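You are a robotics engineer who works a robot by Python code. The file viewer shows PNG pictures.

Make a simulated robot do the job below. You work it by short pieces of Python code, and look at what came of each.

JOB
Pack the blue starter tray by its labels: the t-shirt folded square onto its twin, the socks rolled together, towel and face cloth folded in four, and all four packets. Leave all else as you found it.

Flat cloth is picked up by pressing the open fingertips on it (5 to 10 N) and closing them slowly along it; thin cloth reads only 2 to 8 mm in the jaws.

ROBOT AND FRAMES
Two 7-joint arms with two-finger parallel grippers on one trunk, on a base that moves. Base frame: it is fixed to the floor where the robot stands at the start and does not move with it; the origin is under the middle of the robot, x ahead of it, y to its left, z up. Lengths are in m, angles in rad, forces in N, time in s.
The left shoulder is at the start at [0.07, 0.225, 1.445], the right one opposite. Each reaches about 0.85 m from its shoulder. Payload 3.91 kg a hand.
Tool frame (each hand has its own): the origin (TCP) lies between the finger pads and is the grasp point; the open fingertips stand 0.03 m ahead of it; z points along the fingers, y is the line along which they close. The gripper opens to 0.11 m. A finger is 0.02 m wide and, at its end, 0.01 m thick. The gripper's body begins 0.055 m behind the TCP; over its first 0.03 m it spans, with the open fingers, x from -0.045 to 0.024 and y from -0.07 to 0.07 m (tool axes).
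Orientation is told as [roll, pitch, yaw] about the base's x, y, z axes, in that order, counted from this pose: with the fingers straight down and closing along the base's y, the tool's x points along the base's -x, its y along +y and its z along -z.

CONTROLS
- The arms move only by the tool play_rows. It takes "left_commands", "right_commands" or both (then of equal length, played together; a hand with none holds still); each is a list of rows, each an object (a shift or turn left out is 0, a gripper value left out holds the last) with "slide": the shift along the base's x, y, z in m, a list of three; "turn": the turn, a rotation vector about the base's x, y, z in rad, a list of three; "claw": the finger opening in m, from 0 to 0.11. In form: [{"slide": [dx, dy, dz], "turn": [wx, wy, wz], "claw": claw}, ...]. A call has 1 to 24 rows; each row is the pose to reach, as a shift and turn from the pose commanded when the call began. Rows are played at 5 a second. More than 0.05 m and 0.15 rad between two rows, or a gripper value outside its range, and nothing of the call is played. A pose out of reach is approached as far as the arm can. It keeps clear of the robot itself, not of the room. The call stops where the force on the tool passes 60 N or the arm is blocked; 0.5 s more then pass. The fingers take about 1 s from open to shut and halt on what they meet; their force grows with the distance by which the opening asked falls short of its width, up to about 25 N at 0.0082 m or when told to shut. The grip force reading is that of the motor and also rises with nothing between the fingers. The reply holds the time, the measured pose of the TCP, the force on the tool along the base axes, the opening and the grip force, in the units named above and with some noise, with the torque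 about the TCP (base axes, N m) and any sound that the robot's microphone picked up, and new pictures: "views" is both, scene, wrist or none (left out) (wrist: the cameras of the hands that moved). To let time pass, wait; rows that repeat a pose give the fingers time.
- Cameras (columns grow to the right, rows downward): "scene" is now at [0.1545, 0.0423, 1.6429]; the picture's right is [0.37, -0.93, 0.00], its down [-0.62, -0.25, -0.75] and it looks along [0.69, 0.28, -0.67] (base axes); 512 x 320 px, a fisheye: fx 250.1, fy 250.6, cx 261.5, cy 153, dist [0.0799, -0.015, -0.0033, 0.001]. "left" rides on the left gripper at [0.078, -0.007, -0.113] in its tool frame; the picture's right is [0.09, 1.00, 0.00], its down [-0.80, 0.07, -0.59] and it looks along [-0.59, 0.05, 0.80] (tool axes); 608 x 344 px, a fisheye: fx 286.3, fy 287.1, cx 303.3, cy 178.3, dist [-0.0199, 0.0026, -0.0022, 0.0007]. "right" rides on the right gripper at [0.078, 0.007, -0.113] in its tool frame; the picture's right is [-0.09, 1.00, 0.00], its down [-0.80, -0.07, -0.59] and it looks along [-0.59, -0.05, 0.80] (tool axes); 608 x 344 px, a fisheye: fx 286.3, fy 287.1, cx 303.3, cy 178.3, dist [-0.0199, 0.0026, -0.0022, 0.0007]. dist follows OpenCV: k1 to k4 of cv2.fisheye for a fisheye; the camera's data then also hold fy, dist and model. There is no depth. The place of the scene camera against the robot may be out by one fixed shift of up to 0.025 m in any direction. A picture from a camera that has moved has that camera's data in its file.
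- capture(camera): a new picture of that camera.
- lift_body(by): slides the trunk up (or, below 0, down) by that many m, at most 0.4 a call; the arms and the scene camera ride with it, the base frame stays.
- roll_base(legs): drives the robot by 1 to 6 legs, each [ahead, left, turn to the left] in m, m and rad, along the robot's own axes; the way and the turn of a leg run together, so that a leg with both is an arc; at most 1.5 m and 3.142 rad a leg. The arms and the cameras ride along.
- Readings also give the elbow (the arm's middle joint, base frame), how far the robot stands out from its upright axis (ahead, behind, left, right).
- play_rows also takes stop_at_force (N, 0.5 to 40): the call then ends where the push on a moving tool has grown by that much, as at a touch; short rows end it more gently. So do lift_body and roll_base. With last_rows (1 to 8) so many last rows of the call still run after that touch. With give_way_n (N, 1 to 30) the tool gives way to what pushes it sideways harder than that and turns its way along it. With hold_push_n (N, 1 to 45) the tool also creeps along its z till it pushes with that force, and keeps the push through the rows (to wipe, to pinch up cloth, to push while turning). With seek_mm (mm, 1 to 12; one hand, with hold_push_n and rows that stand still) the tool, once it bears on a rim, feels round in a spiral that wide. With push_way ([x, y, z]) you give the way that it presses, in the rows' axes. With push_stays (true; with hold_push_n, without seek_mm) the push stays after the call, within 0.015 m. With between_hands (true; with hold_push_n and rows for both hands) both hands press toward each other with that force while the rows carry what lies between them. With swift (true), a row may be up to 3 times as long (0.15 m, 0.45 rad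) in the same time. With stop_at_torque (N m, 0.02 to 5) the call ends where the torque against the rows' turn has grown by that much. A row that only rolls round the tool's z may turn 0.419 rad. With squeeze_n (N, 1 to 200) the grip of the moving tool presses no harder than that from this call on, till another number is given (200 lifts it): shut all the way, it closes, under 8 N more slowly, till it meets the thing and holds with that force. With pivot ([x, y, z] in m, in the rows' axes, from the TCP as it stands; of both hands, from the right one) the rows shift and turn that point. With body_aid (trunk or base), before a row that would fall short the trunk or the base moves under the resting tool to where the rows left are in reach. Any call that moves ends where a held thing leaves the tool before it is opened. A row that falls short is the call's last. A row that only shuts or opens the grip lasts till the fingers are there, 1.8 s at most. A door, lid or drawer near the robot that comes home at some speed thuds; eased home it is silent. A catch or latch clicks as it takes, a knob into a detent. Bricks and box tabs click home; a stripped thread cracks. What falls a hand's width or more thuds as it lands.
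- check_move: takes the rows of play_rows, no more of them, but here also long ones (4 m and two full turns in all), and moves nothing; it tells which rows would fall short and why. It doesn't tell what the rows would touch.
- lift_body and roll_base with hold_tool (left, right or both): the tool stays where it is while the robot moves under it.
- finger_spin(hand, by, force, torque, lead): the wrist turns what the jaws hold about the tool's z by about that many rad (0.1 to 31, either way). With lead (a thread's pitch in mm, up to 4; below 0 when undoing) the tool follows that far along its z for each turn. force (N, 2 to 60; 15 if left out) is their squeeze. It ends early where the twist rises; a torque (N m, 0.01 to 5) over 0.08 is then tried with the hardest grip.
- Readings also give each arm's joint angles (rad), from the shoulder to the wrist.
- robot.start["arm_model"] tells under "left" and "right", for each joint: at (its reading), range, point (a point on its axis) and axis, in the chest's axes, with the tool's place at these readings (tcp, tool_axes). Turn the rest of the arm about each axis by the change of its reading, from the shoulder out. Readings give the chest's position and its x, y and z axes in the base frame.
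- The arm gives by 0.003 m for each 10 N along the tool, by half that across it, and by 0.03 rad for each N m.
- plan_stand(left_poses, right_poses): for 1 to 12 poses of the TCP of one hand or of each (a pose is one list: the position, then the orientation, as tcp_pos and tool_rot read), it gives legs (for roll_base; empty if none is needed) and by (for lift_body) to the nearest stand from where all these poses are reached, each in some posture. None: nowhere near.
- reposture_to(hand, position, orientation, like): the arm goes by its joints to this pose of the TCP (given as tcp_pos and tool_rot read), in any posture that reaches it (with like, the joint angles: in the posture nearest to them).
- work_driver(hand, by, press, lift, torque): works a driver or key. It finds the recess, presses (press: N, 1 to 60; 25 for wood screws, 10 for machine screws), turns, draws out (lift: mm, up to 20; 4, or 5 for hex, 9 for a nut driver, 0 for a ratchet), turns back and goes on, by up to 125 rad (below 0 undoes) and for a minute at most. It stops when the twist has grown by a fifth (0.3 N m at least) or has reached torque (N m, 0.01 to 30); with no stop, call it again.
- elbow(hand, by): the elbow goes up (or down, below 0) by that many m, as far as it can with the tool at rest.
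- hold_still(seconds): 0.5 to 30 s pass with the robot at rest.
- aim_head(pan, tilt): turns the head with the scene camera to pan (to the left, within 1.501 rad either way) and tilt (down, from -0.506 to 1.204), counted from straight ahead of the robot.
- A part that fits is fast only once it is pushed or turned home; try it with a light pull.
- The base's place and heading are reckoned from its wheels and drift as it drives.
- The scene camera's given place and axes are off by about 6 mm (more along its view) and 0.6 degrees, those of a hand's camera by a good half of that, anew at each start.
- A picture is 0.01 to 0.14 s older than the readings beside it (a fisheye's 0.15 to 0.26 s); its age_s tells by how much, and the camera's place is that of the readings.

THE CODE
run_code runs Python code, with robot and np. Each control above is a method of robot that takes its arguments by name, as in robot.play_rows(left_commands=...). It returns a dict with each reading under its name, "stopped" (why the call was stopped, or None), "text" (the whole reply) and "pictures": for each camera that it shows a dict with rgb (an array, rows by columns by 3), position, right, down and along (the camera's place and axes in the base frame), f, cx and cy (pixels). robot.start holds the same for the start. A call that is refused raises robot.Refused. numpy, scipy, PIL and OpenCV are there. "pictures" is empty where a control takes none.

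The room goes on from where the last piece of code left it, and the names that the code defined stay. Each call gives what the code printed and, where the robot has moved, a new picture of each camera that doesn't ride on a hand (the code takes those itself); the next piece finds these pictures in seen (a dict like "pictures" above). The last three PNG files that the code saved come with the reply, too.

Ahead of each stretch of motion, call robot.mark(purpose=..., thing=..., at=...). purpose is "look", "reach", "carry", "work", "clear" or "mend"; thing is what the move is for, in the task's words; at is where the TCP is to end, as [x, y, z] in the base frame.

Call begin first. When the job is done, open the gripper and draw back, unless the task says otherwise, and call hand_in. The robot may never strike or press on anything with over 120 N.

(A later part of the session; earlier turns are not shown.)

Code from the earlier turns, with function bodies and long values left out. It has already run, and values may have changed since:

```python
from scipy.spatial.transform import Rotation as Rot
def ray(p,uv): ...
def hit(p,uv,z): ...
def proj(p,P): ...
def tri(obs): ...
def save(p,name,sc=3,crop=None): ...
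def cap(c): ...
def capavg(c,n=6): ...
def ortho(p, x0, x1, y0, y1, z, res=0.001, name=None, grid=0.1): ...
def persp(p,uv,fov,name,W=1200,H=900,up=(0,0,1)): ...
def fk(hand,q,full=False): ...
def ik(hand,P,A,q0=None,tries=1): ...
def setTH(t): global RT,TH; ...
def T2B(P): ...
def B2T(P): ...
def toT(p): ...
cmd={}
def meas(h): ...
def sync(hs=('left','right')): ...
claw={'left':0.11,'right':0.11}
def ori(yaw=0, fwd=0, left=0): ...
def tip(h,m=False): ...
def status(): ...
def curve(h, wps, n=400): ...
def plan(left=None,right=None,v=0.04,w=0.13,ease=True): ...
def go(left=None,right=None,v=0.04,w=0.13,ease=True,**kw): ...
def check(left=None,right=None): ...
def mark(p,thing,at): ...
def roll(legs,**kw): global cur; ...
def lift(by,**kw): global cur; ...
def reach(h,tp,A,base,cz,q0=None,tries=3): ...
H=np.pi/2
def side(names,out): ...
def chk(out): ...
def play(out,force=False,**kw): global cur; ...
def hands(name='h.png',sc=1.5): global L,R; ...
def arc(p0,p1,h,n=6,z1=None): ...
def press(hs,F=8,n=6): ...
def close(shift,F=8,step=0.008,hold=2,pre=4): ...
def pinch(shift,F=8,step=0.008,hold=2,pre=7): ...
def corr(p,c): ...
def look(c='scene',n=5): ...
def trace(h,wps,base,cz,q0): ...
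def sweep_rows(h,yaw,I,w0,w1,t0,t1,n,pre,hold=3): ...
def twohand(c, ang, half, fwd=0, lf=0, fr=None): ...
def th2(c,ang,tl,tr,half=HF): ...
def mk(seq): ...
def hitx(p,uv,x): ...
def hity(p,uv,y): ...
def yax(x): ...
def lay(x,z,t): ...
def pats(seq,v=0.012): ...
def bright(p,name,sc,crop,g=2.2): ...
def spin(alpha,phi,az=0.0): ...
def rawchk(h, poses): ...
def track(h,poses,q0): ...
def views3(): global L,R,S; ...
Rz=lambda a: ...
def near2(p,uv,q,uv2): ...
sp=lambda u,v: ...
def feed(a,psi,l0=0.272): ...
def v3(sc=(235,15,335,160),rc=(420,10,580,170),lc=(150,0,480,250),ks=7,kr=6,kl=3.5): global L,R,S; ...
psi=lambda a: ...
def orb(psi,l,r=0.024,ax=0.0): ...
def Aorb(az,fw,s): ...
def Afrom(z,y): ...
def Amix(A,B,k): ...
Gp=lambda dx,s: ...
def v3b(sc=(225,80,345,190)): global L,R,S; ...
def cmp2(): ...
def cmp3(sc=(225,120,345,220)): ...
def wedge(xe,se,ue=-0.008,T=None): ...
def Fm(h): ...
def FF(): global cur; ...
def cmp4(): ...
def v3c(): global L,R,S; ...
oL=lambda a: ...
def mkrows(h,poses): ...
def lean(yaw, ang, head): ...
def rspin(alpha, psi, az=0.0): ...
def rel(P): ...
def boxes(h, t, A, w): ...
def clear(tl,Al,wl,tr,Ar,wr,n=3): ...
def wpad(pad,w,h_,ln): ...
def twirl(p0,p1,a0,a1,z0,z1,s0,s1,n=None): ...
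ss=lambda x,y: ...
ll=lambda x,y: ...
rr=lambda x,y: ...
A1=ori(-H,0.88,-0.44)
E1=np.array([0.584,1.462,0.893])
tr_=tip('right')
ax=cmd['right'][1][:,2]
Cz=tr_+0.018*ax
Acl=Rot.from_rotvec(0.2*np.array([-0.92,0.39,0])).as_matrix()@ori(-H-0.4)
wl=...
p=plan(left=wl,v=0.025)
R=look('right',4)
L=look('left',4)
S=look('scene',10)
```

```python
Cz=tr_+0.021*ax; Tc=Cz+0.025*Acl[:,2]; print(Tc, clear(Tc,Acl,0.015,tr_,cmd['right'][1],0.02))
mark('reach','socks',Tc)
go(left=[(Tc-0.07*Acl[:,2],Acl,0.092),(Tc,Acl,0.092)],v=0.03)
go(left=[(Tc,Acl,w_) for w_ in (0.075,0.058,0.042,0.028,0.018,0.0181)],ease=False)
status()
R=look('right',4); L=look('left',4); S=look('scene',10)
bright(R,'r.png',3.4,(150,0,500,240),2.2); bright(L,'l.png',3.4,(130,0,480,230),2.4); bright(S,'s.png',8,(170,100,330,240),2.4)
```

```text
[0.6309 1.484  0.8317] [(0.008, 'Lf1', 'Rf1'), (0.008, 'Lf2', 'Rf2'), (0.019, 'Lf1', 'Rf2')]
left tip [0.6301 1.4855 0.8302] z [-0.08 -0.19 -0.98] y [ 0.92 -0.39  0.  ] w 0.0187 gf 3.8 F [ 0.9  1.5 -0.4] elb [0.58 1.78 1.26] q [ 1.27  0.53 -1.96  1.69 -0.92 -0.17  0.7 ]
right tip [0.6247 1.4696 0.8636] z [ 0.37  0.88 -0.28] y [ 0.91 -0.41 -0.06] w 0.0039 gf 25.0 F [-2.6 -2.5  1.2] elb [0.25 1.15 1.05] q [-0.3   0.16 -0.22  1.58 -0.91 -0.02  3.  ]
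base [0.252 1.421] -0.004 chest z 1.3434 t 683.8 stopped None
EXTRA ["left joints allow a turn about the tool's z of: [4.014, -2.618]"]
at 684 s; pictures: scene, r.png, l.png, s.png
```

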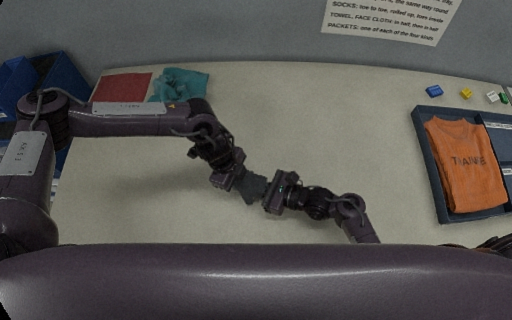

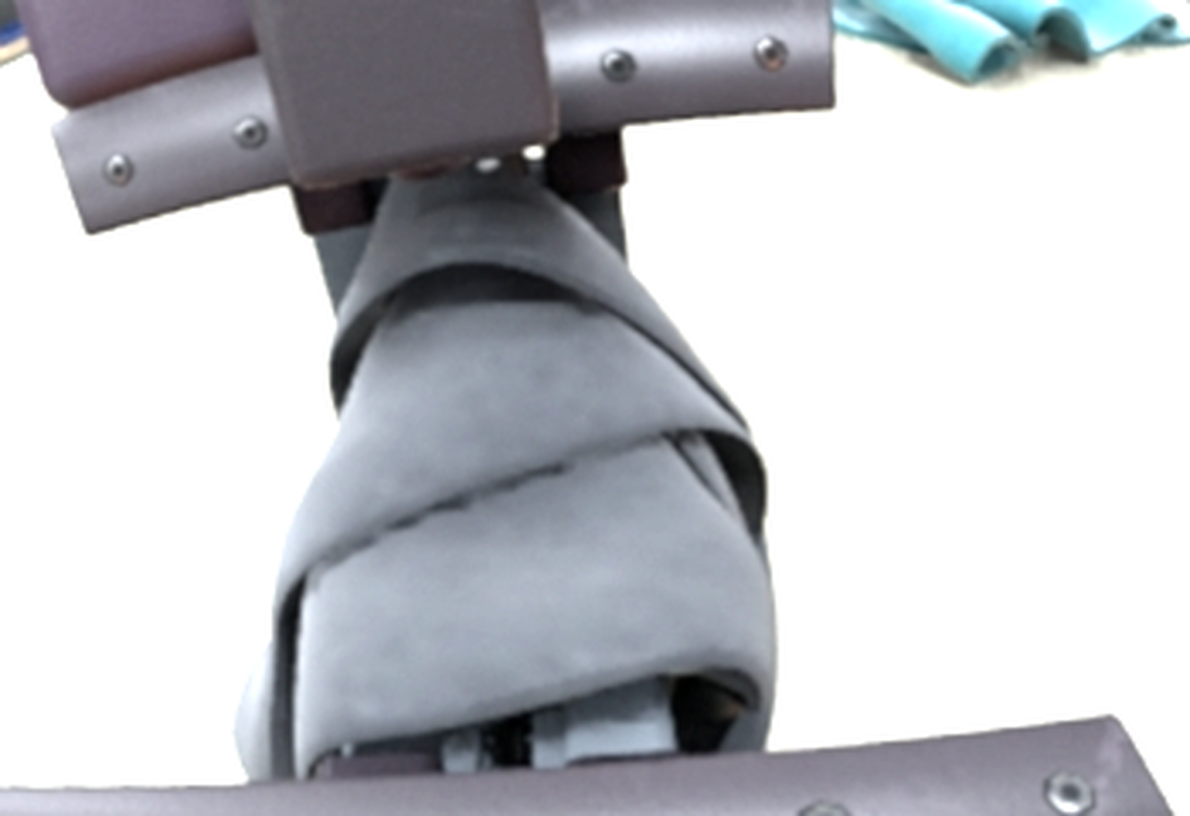

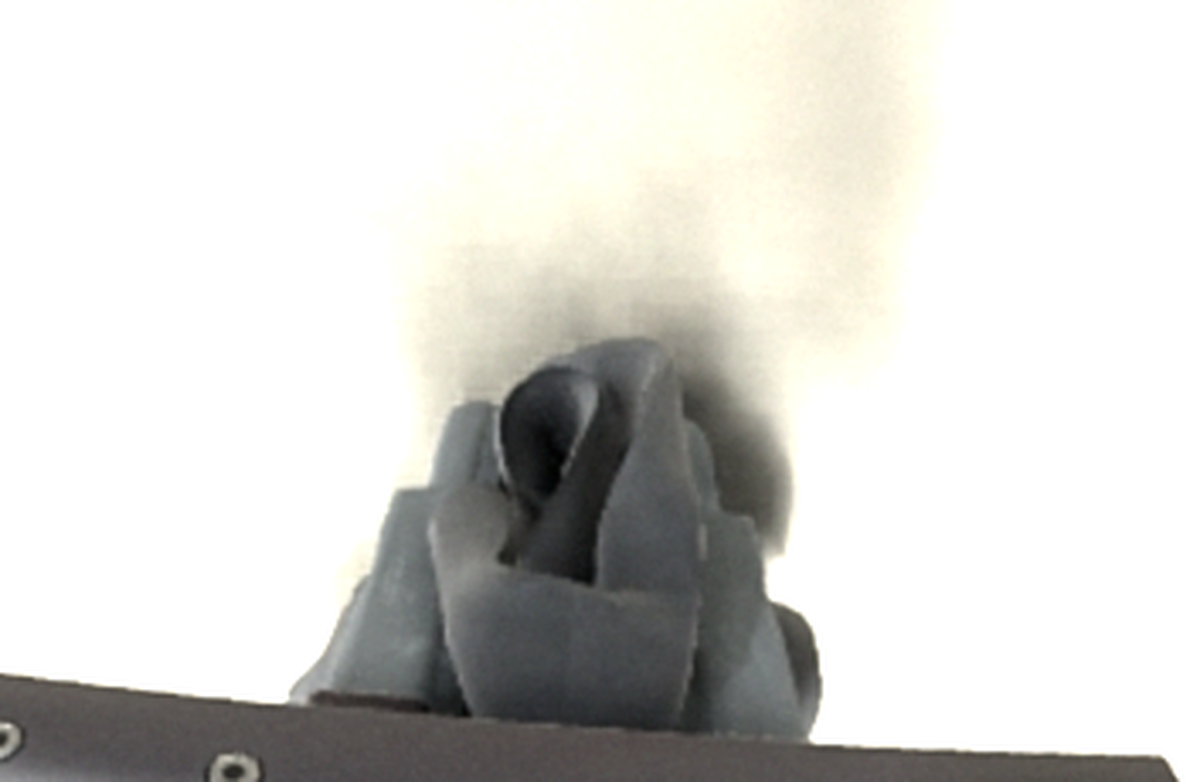

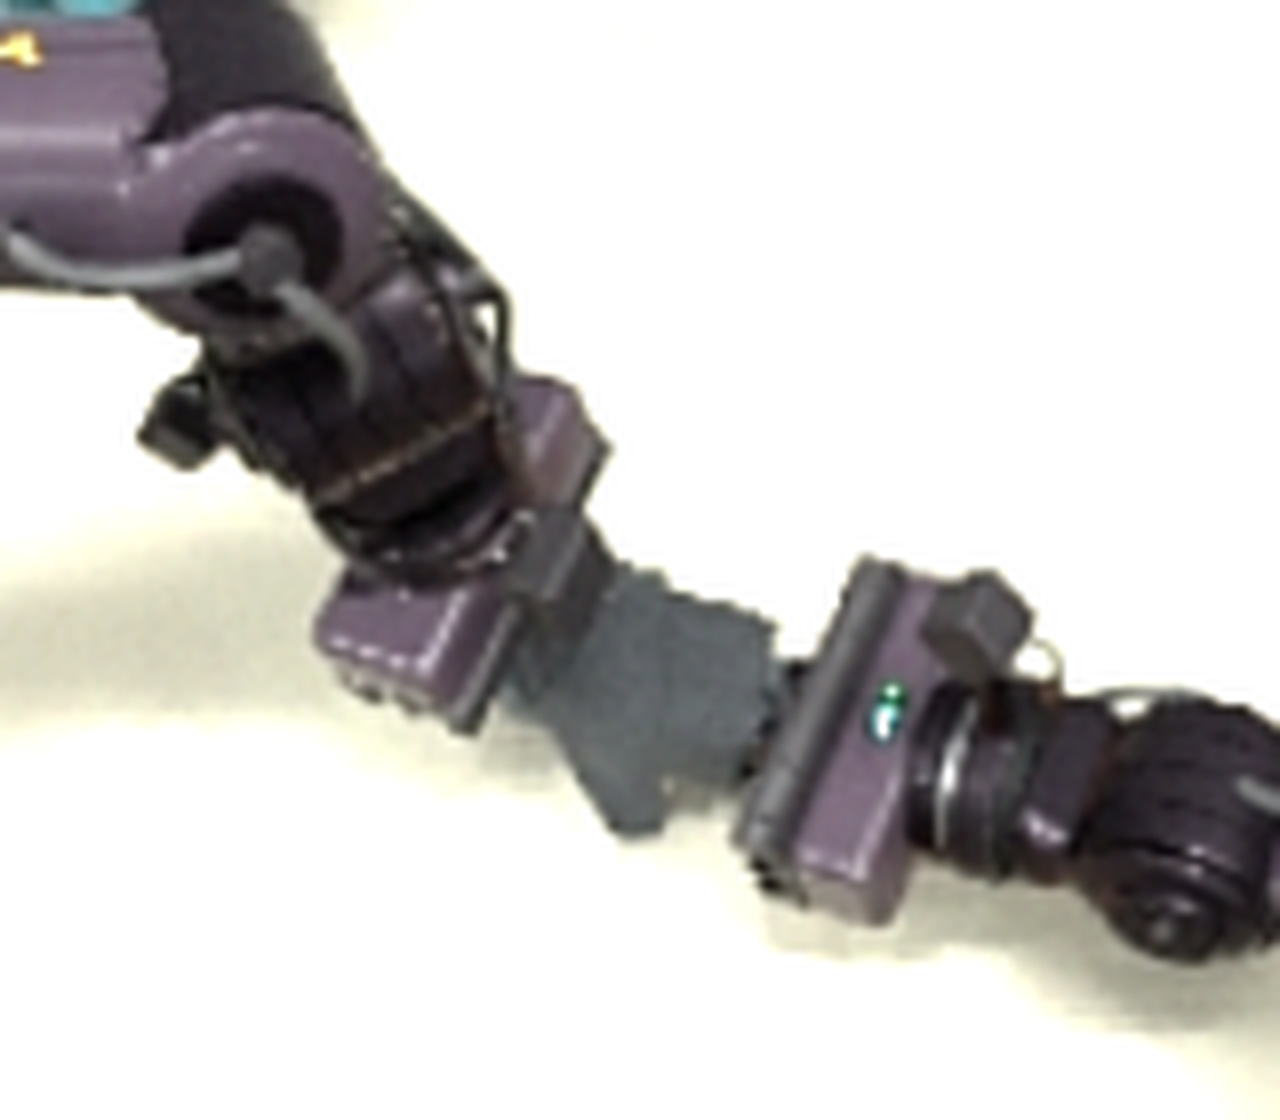

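```python
tr0=tip('right').copy()
mark('clear','socks',tr0-0.1*ax)
go(left=[(Tc,None,0.0145)],right=[(tr0,None,0.0125)])
go(right=[(tr0,None,0.019),(tr0,None,0.0191)],ease=False)
status()
R0=look('right',3)
go(right=[(tr0,None,0.0125),(tr0-0.003*ax,None,0.0125),(tr0-0.018*ax,None,0.0125)],v=0.008)
status(); print(FF())
R=look('right',4); L=look('left',4); S=look('scene',10)
bright(R0,'l.png',3.4,(150,0,500,240),2.2); bright(R,'r.png',3.4,(150,0,500,240),2.2); bright(S,'s.png',8,(170,100,330,240),2.4)
```

```text
left tip [0.6303 1.4855 0.8299] z [-0.08 -0.19 -0.98] y [ 0.92 -0.39  0.  ] w 0.0156 gf 4.8 F [0.9 1.8 0.6] elb [0.58 1.78 1.26] q [ 1.26  0.53 -1.96  1.69 -0.92 -0.17  0.7 ]
right tip [0.6251 1.47   0.8633] z [ 0.38  0.88 -0.28] y [ 0.91 -0.41 -0.06] w 0.0183 gf 0.0 F [-3.7 -2.8  0.8] elb [0.25 1.15 1.05] q [-0.3   0.16 -0.22  1.57 -0.91 -0.02  3.  ]
base [0.252 1.421] -0.004 chest z 1.3434 t 685.7 stopped None
EXTRA ["right joints allow a turn about the tool's z of: [0.175, -6.283]"]
STOPPED stopped in row 4 (left hand): the held thing left the tool; the commanded pose is now the measured one
left tip [0.6296 1.4846 0.8295] z [-0.08 -0.18 -0.98] y [ 0.92 -0.39  0.  ] w 0.0152 gf 2.9 F [-1.3  2.   3. ] elb [0.58 1.78 1.25] q [ 1.26  0.53 -1.96  1.69 -0.92 -0.18  0.7 ]
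right tip [0.619  1.4571 0.8674] z [ 0.37  0.88 -0.28] y [ 0.91 -0.41 -0.07] w 0.0125 gf 0.0 F [-2.7 -1.   1.3] elb [0.24 1.17 1.06] q [-0.33  0.11 -0.12  1.6  -1.   -0.06  2.97]
base [0.252 1.421] -0.004 chest z 1.3432 t 687.9 stopped stopped in row 4 (left hand): the held thing left the tool; the commanded pose is now the measured one
EXTRA ["right joints allow a turn about the tool's z of: [0.175, -6.283]", 'stopped in row 4 (left hand): the held thing left the tool; the commanded pose is now the measured one']
Traceback (most recent call last):
  File "code210", line 8, in <module>
    go(right=[(tr0,None,0.0125),(tr0-0.003*ax,None,0.0125),(tr0-0.018*ax,None,0.0125)],v=0.008)
    ~~^^^^^^^^^^^^^^^^^^^^^^^^^^^^^^^^^^^^^^^^^^^^^^^^^^^^^^^^^^^^^^^^^^^^^^^^^^^^^^^^^^^^^^^^^
  File "code11", line 76, in go
    def go(left=None,right=None,v=0.04,w=0.13,ease=True,**kw): return play(plan(left,right,v,w,ease),**kw)
                                                                      ~~~~^^^^^^^^^^^^^^^^^^^^^^^^^^^^^^^^
  File "code15", line 30, in play
    if 'stop_at_force' not in kw: status(); raise RuntimeError('stopped')
                                            ^^^^^^^^^^^^^^^^^^^^^^^^^^^^^
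RuntimeError: stopped
at 688 s; pictures: scene
```

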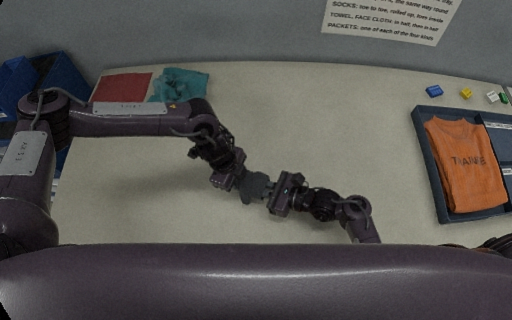

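```python
R=look('right',4); L=look('left',4); S=look('scene',10)
bright(L,'l.png',3.4,(130,0,480,230),2.4); bright(R,'r.png',3.4,(150,0,500,240),2.2); bright(S,'s.png',8,(170,100,330,240),2.4)
print(claw)
```

```text
{'left': 0.0145, 'right': 0.0125}
at 689 s; pictures: l.png, r.png, s.png
```

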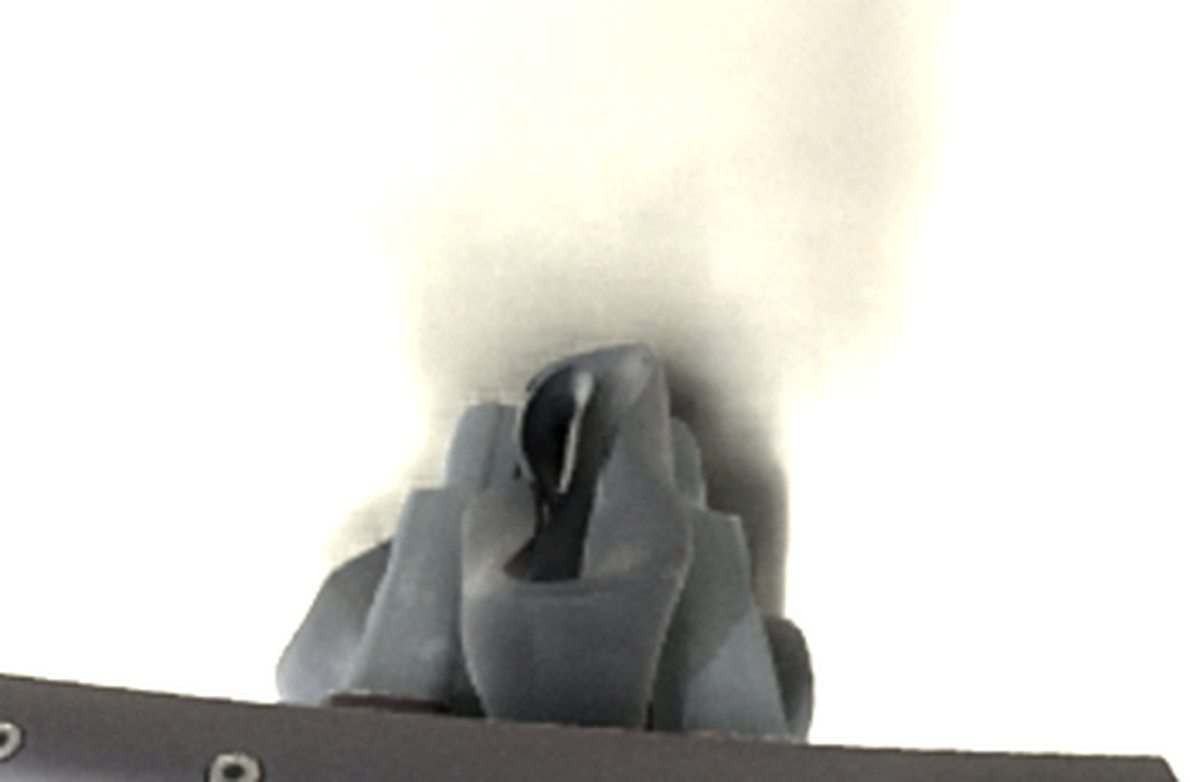

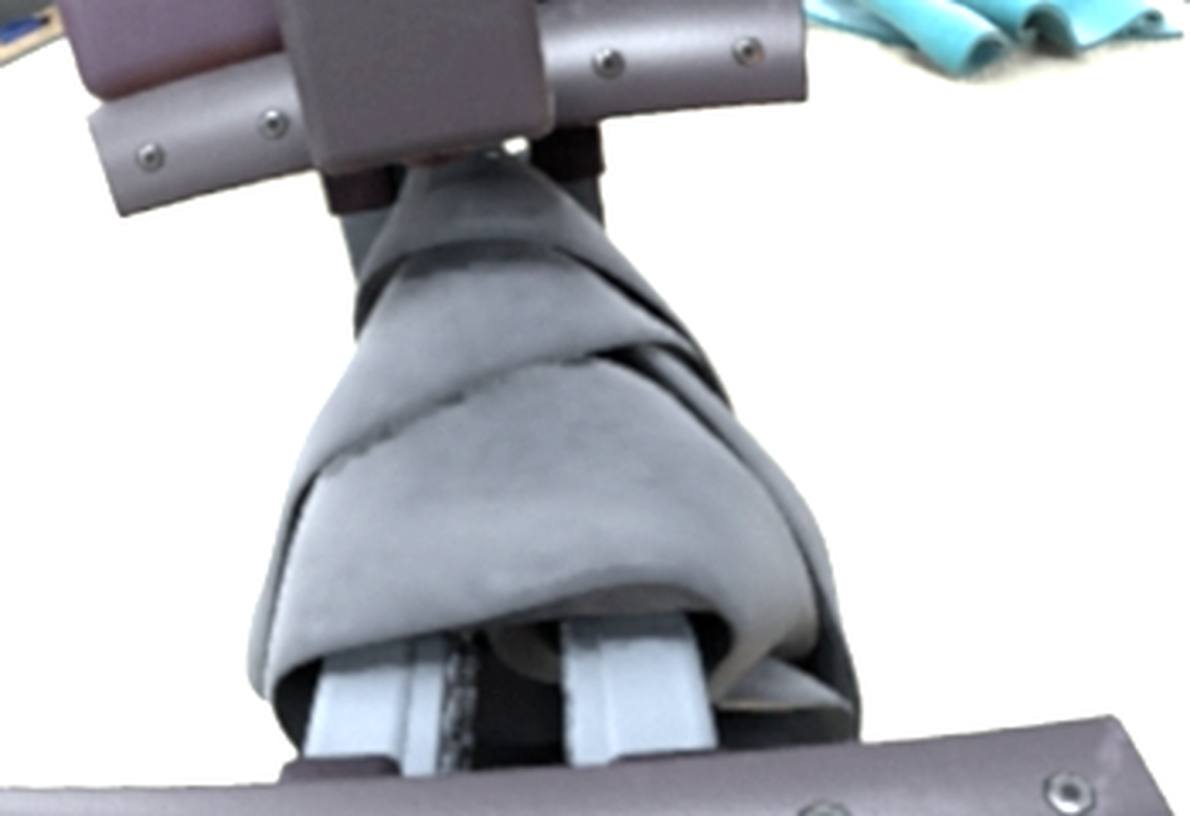

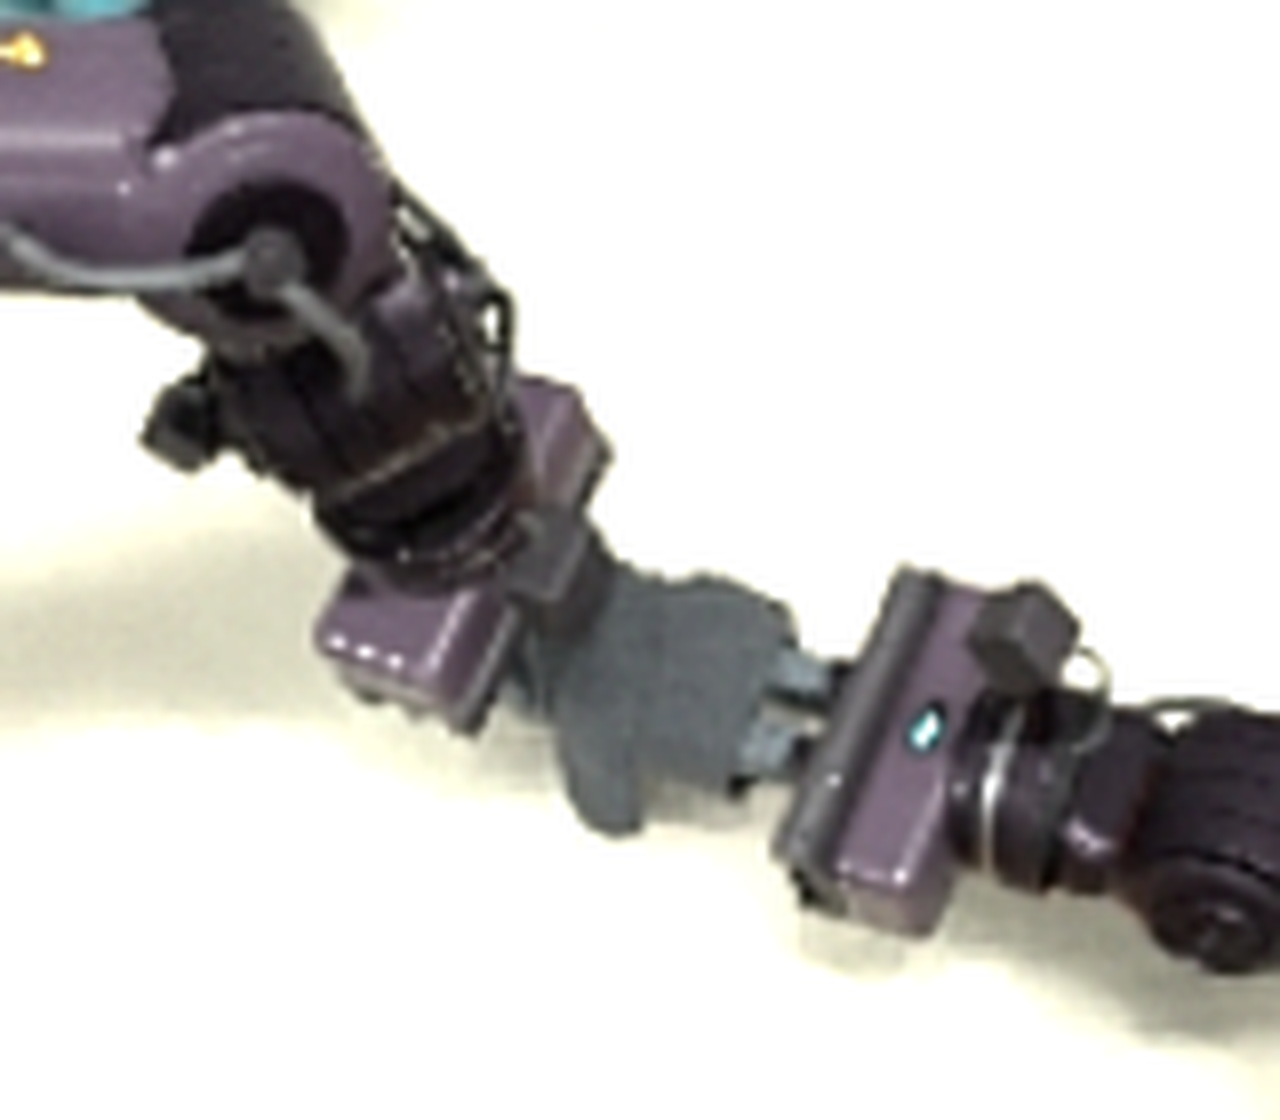

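```python
go(left=[(None,None,0.009)])
go(right=[(tr0-0.045*ax,None,0.0125)],v=0.008)
status()
R=look('right',4); L=look('left',4); S=look('scene',10)
bright(L,'l.png',3.4,(130,0,480,230),2.4); bright(R,'r.png',3.4,(150,0,500,240),2.6); bright(S,'s.png',8,(170,100,330,240),2.4)
```

```text
left tip [0.6293 1.4849 0.8301] z [-0.08 -0.18 -0.98] y [ 0.92 -0.39 -0.  ] w 0.0121 gf 7.8 F [-1.1  0.7 -0.5] elb [0.58 1.78 1.25] q [ 1.26  0.53 -1.95  1.69 -0.92 -0.17  0.7 ]
right tip [0.6084 1.4303 0.8739] z [ 0.37  0.88 -0.28] y [ 0.91 -0.41 -0.07] w 0.0125 gf 0.6 F [-2.4  1.5  0.4] elb [0.23 1.18 1.06] q [-0.38  0.05  0.04  1.64 -1.15 -0.1   2.94]
base [0.252 1.421] -0.004 chest z 1.3429 t 692.1 stopped None
EXTRA ["right joints allow a turn about the tool's z of: [0.175, -6.283]"]
at 692 s; pictures: scene, l.png, r.png, s.png
```

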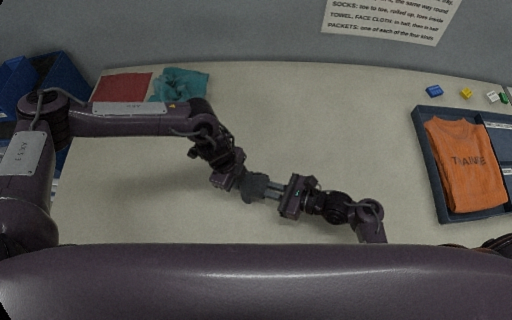

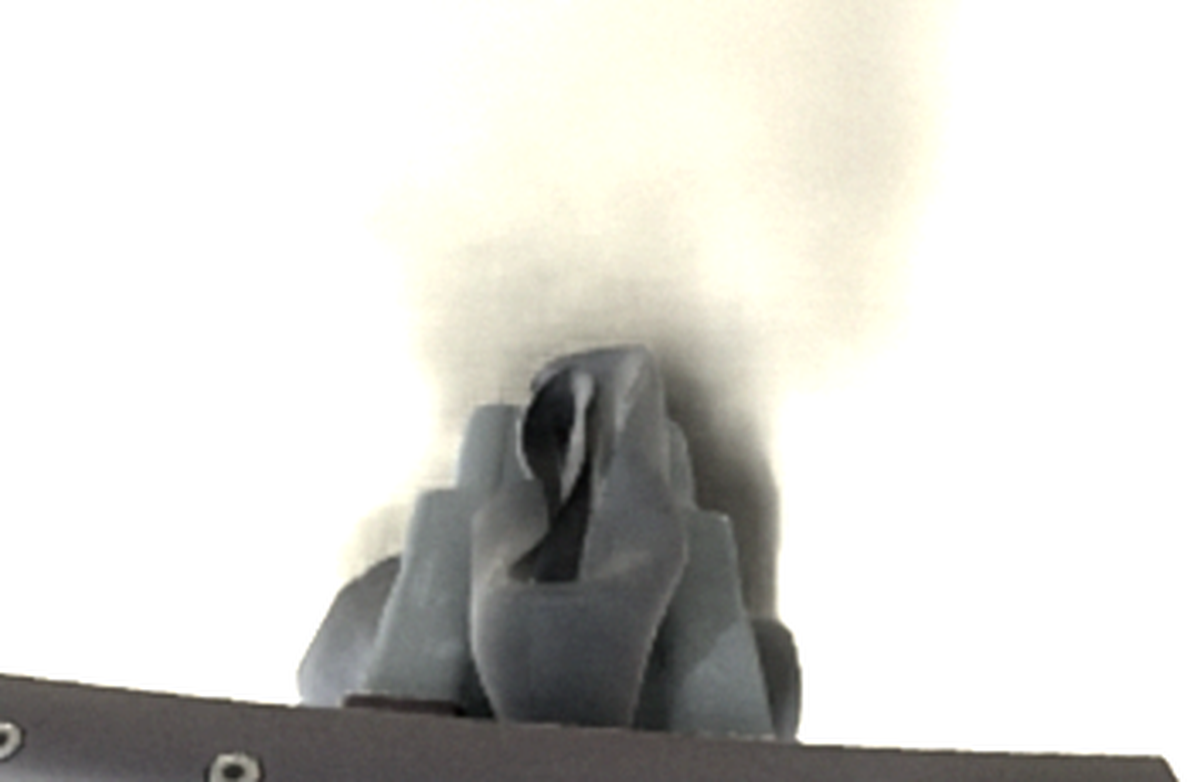

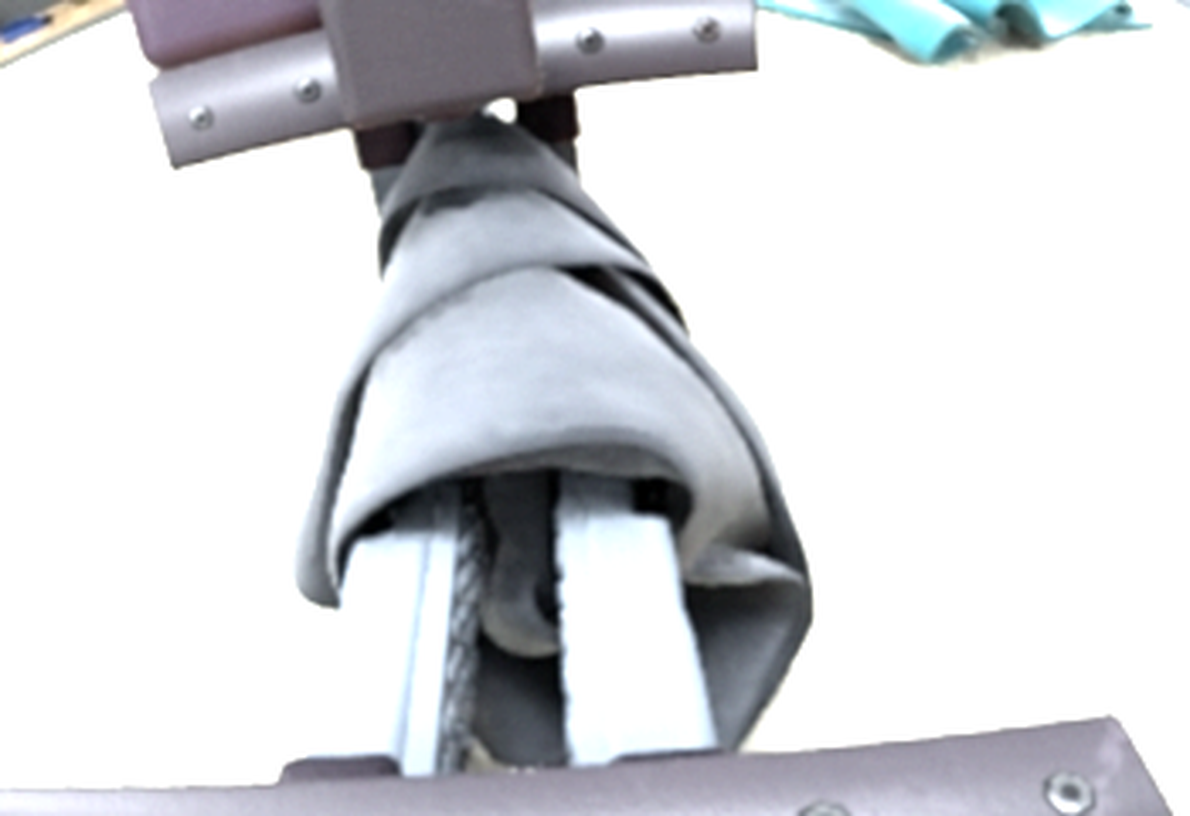

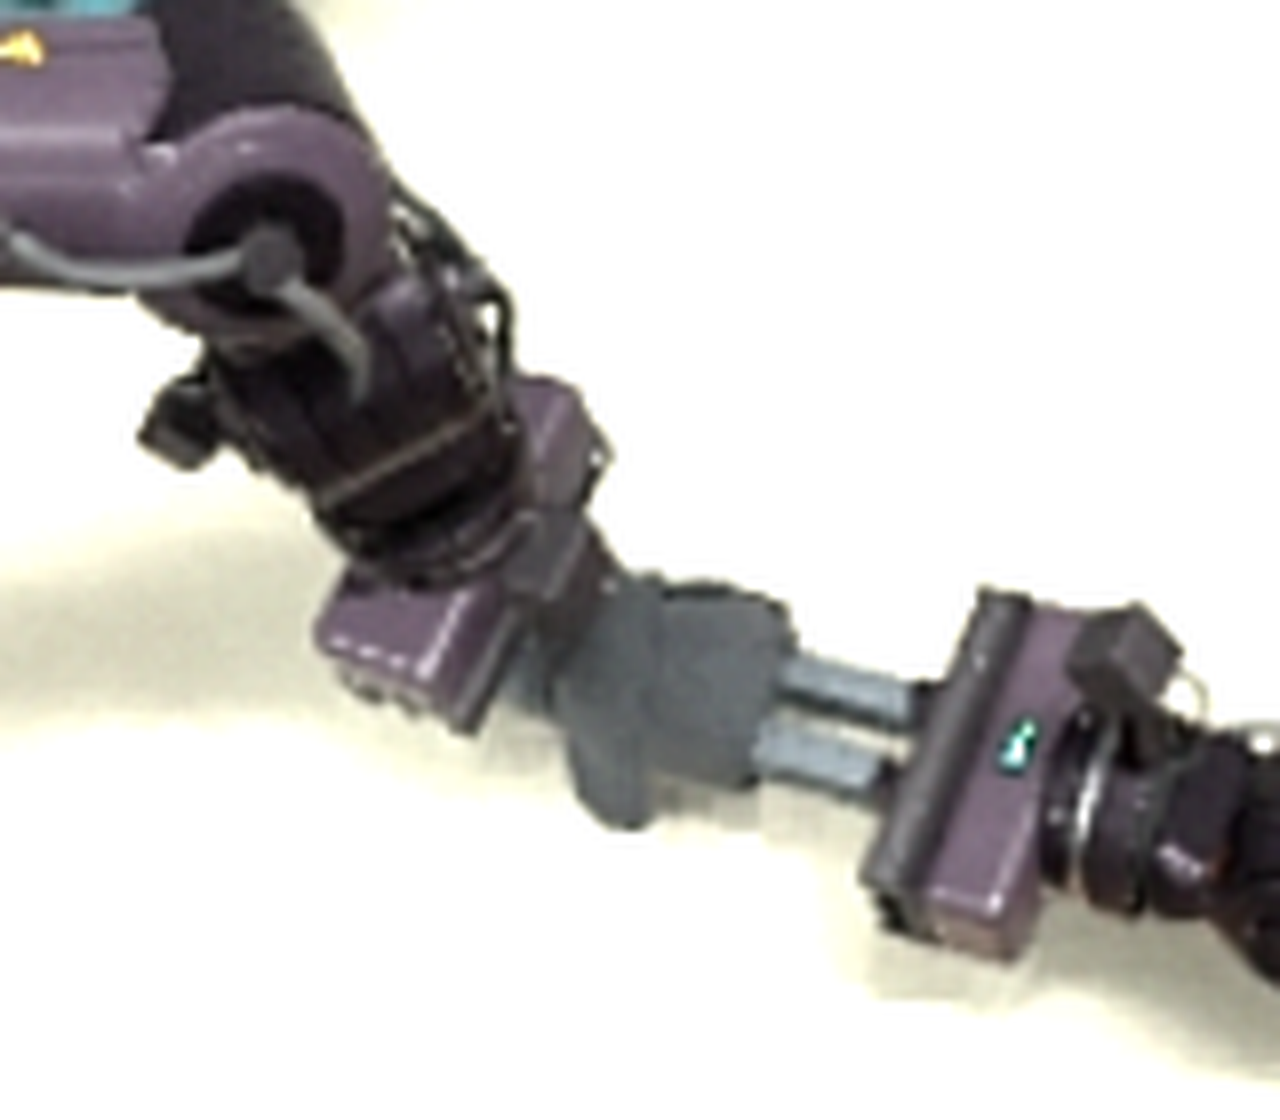

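```python
go(right=[(tr0-0.045*ax,None,0.018),(tr0-0.046*ax,None,0.018),(tr0-0.062*ax,None,0.018)],v=0.008)
status()
R=look('right',4); S=look('scene',10)
bright(R,'r.png',4.5,(170,20,450,240),3.0); bright(S,'s.png',8,(170,100,330,240),2.4)
```

```text
left tip [0.6293 1.4849 0.83  ] z [-0.08 -0.18 -0.98] y [ 0.92 -0.39 -0.  ] w 0.0121 gf 7.9 F [-1.1  0.7 -0.6] elb [0.58 1.78 1.25] q [ 1.26  0.53 -1.95  1.69 -0.92 -0.17  0.7 ]
right tip [0.6028 1.4155 0.8796] z [ 0.38  0.88 -0.28] y [ 0.91 -0.41 -0.07] w 0.0183 gf 0.0 F [-1.3  0.5  0.5] elb [0.22 1.17 1.06] q [-0.4   0.08  0.06  1.67 -1.17 -0.09  2.96]
base [0.252 1.421] -0.004 chest z 1.343 t 698.1 stopped None
EXTRA ["right joints allow a turn about the tool's z of: [0.0, -6.283]"]
at 698 s; pictures: scene, r.png, s.png
```

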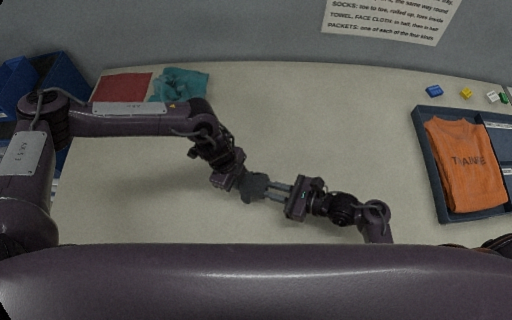

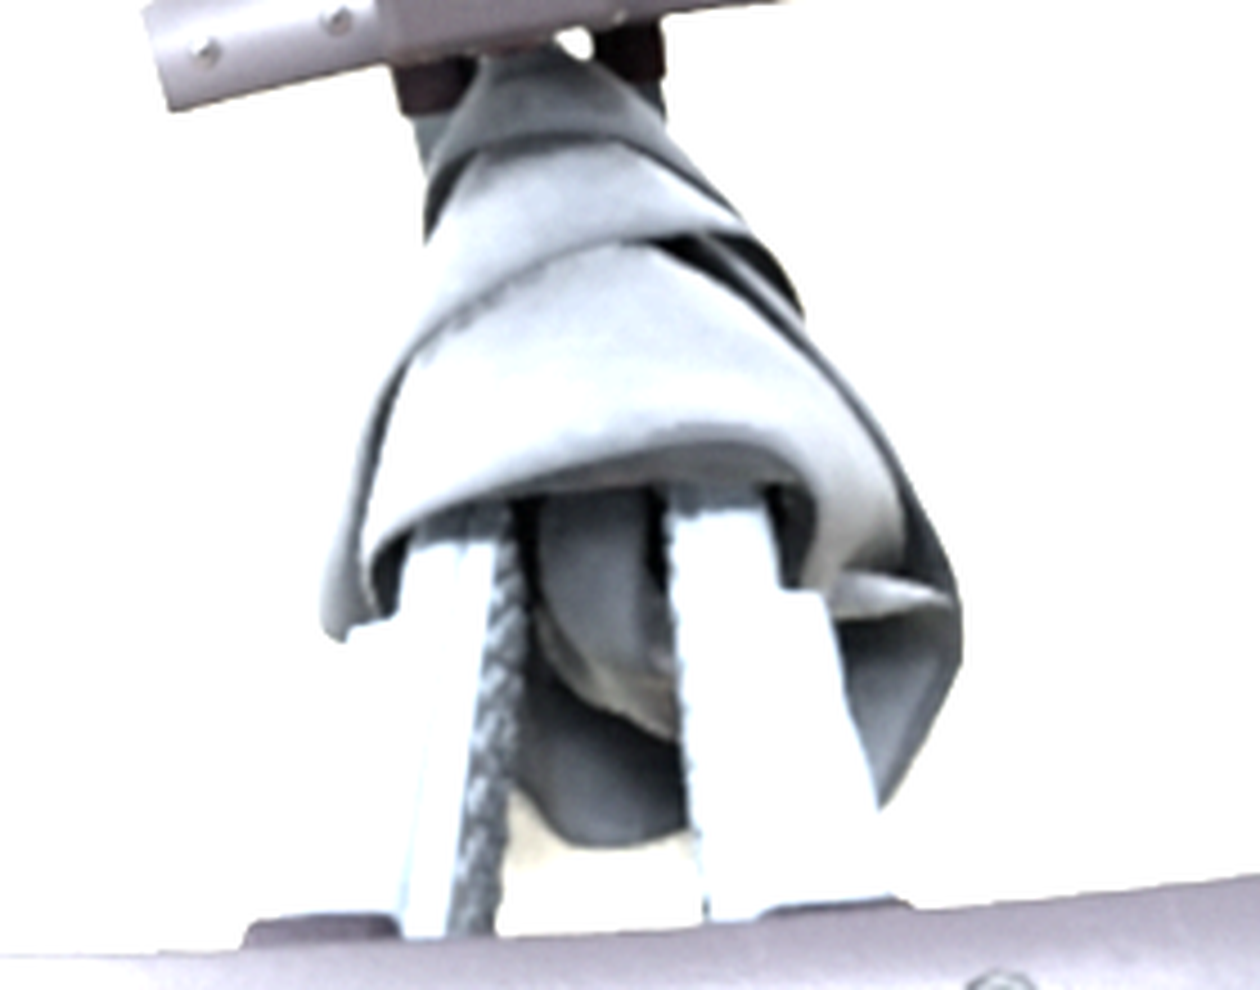

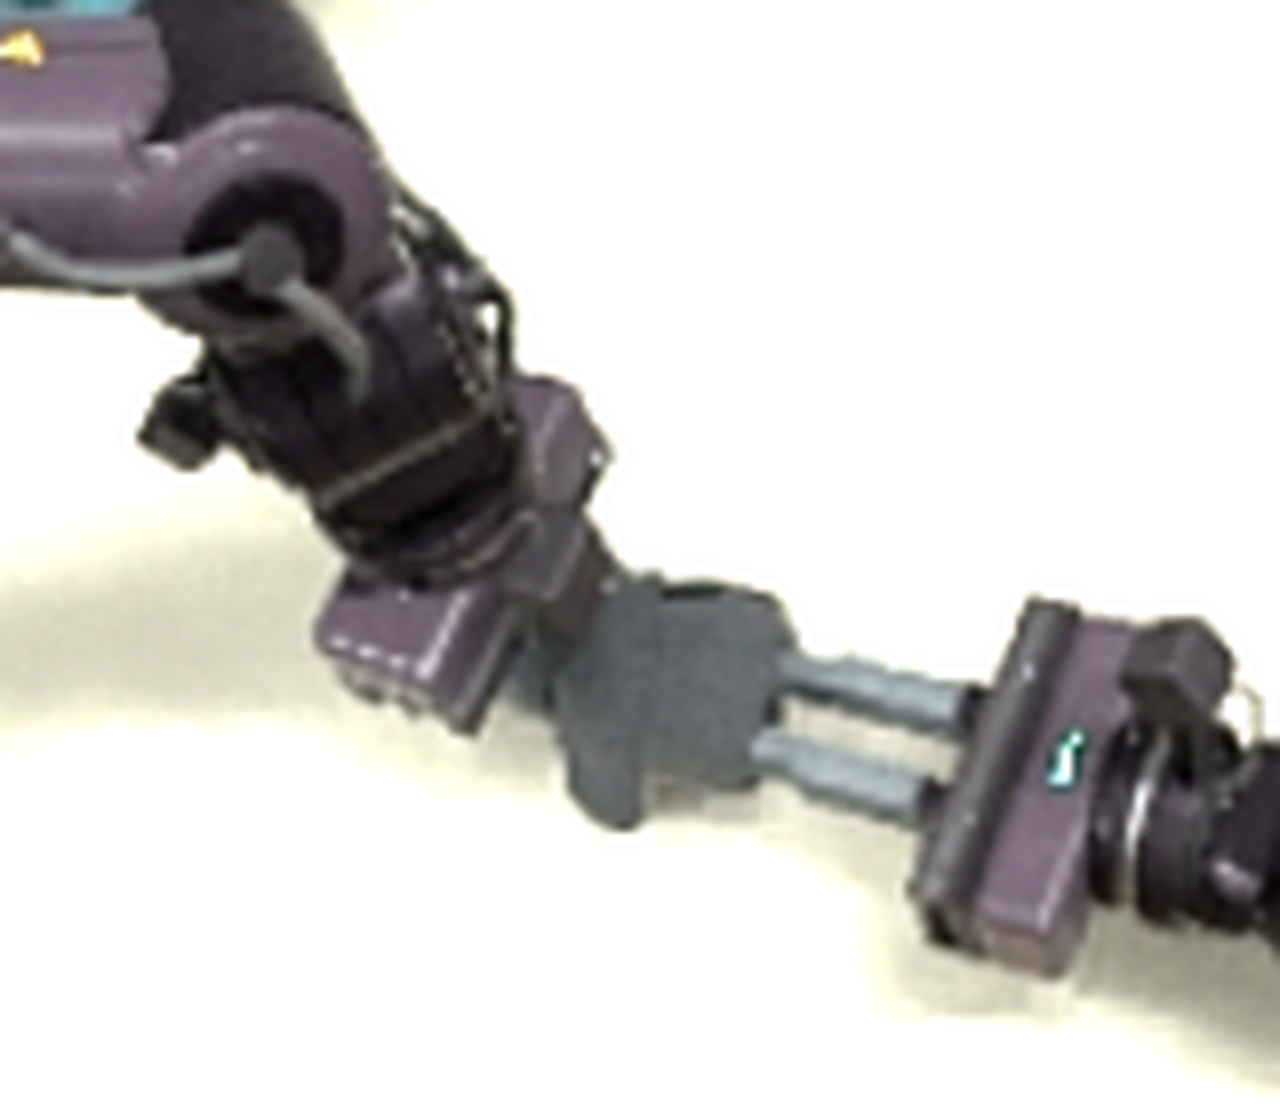

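```python
go(right=[(tr0-0.085*ax,None,0.018),(tr0-0.13*ax+[0,0,-0.005],rspin(0.25,6.15,-0.4),0.05)],v=0.015)
status()
R=look('right',6); S=look('scene',10)
bright(R,'r.png',6,(200,60,420,220),3.0); bright(S,'s.png',8,(170,100,330,240),2.4)
```

```text
left tip [0.6292 1.4846 0.8294] z [-0.08 -0.18 -0.98] y [ 0.92 -0.39 -0.  ] w 0.0121 gf 8.4 F [-1.7  2.1 -0.9] elb [0.58 1.78 1.25] q [ 1.26  0.53 -1.95  1.69 -0.92 -0.17  0.7 ]
right tip [0.5767 1.355  0.8933] z [ 0.38  0.89 -0.25] y [ 0.93 -0.36  0.13] w 0.0499 gf 0.0 F [-2.1 -0.9  0.7] elb [0.2  1.14 1.07] q [-0.48  0.19  0.17  1.73 -1.26  0.08  2.8 ]
base [0.252 1.421] -0.004 chest z 1.3429 t 699.8 stopped None
EXTRA ["right joints allow a turn about the tool's z of: [0.175, -6.283]"]
at 700 s; pictures: scene, r.png, s.png
```

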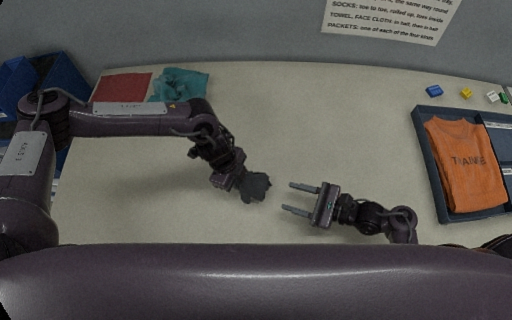

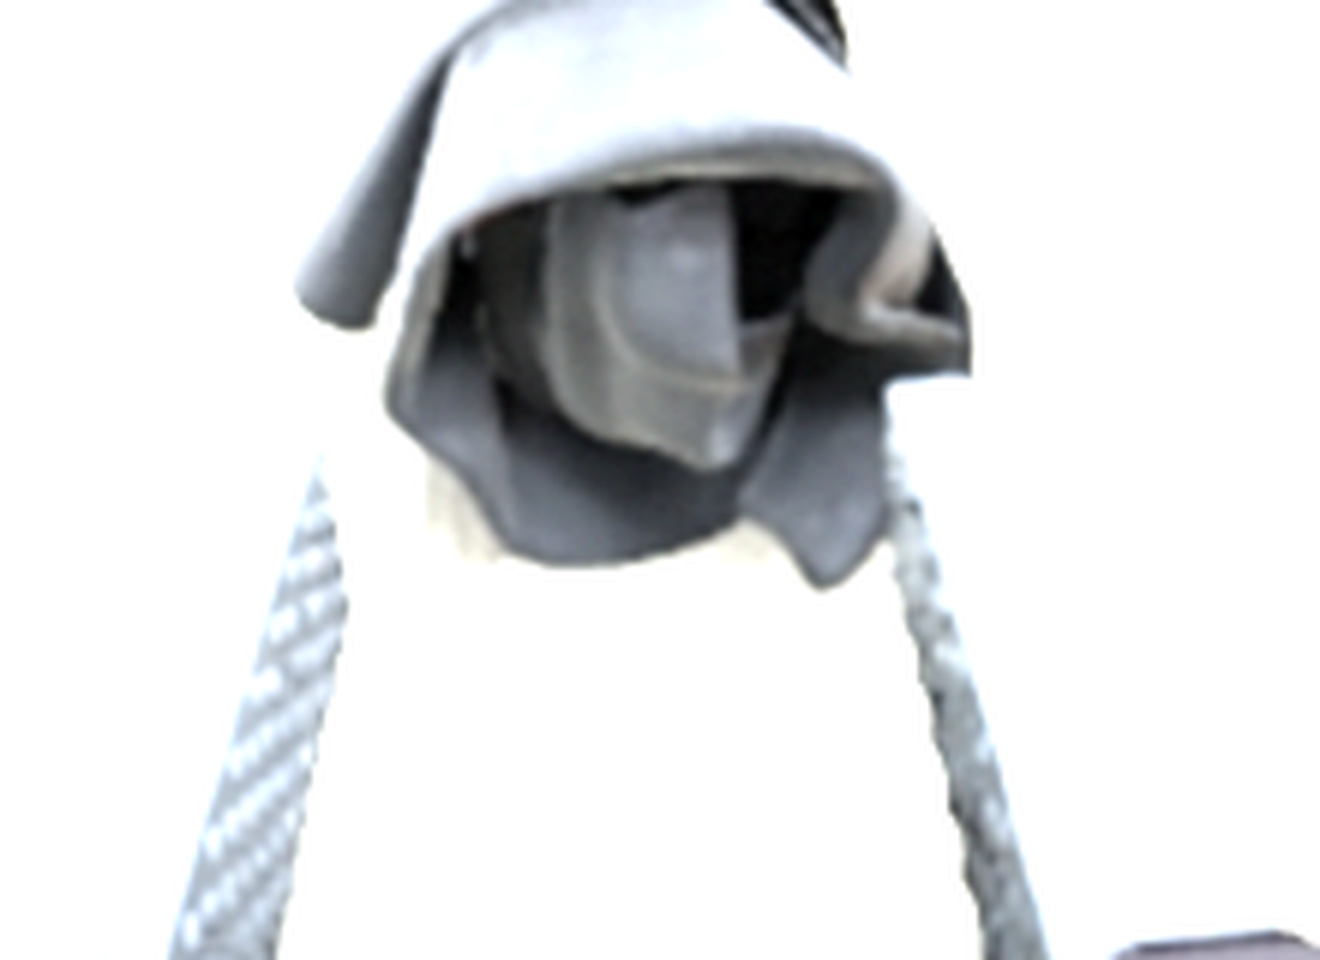

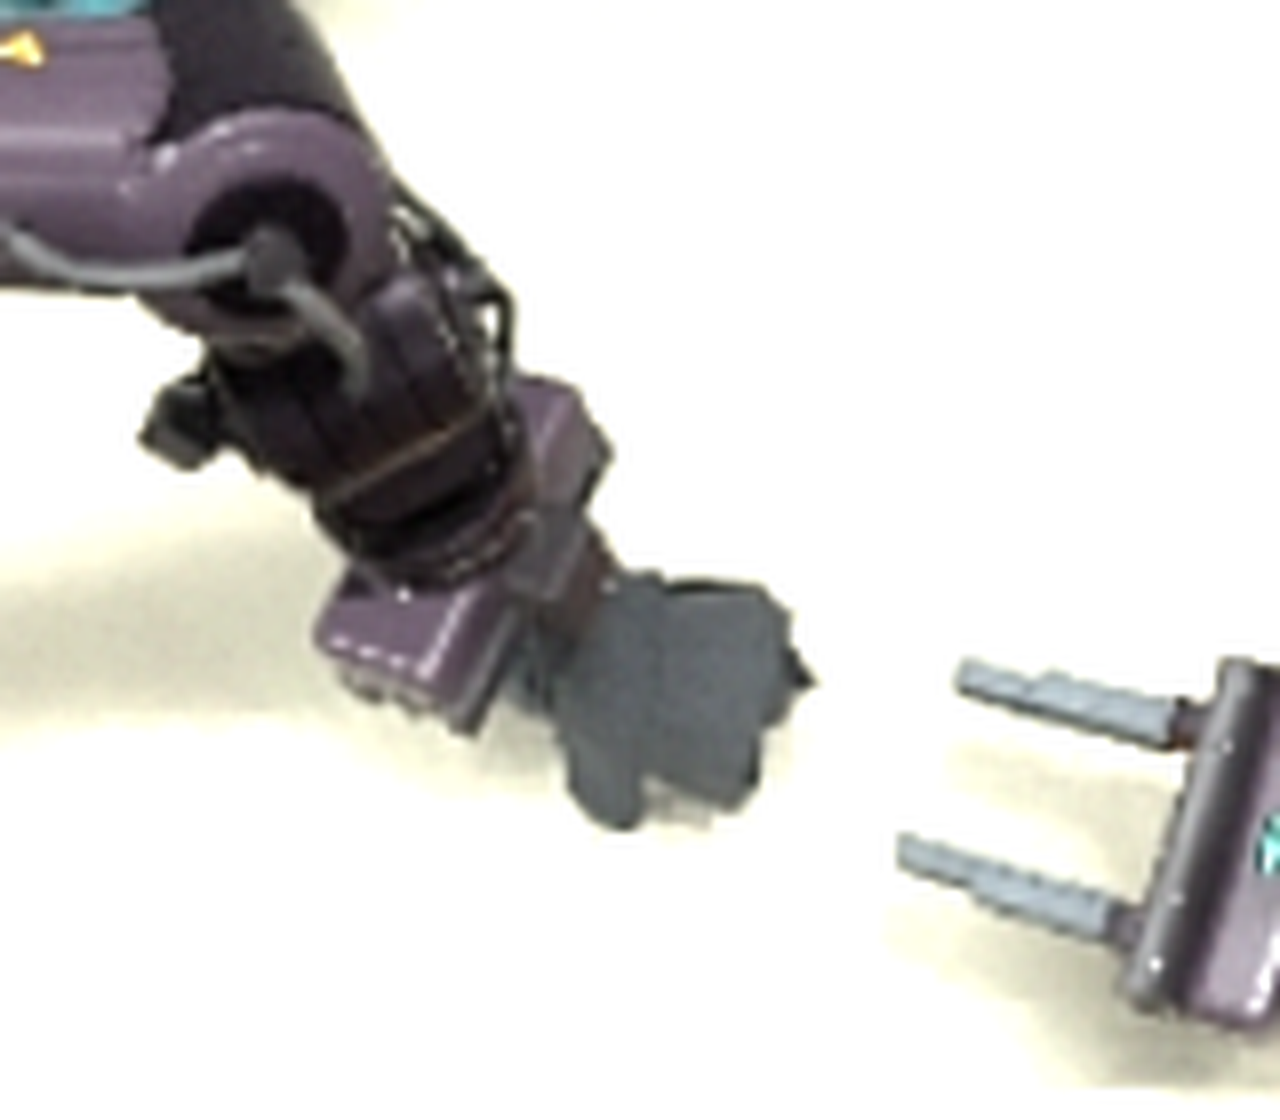

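```python
Aold=rspin(0.28,6.35,-0.4)
def onplane(p,uv,h):
    d=ray(p,uv); d=np.array(d).reshape(-1)[:3]; o=np.array(p['position'])
    n=Aold[:,0]; s=(h-(o-tr0)@n)/(d@n); return np.round(Aold.T@(o+s*d-tr0),3)
rr=lambda x,y:(200+x/6,60+y/6)
for nm,uv,hs in (('top edge',rr(700,170),(0.012,0.02)),('toe top',rr(690,190),(0.0,0.008)),('toe mid',rr(680,350),(-0.005,-0.012)),('curl bottom',rr(710,468),(-0.015,-0.025)),('bottom edge',rr(590,565),(-0.035,-0.045))):
    print(nm,[onplane(R,uv,h) for h in hs])
ss=lambda x,y:(170+x/8,100+y/8)
for nm,a,b in (('point',ss(817,682),rr(822,588)),('botL',ss(745,808),rr(388,400)),('cuffcorner',ss(622,828),rr(345,328))):
    P,e=near2(S,a,R,b); print(nm,np.round(P,3),round(e,4),np.round(Aold.T@(P-tr0),3))
```

```text
top edge [array([ 0.012,  0.008, -0.079]), array([ 0.02 ,  0.006, -0.106])]
toe top [array([ 0.   ,  0.01 , -0.048]), array([ 0.008,  0.008, -0.074])]
toe mid [array([-0.005,  0.007, -0.094]), array([-0.012,  0.009, -0.077])]
curl bottom [array([-0.015,  0.012, -0.103]), array([-0.025,  0.014, -0.082])]
bottom edge [array([-0.035,  0.   , -0.092]), array([-0.045,  0.001, -0.075])]
point [0.627 1.391 0.824] 0.0005 [-0.054  0.036 -0.059]
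botL [0.571 1.418 0.854] 0.0003 [-0.029 -0.028 -0.064]
cuffcorner [0.573 1.462 0.833] 0.0052 [-0.038 -0.042 -0.019]
at 700 s; pictures: none, as the robot has not moved
```

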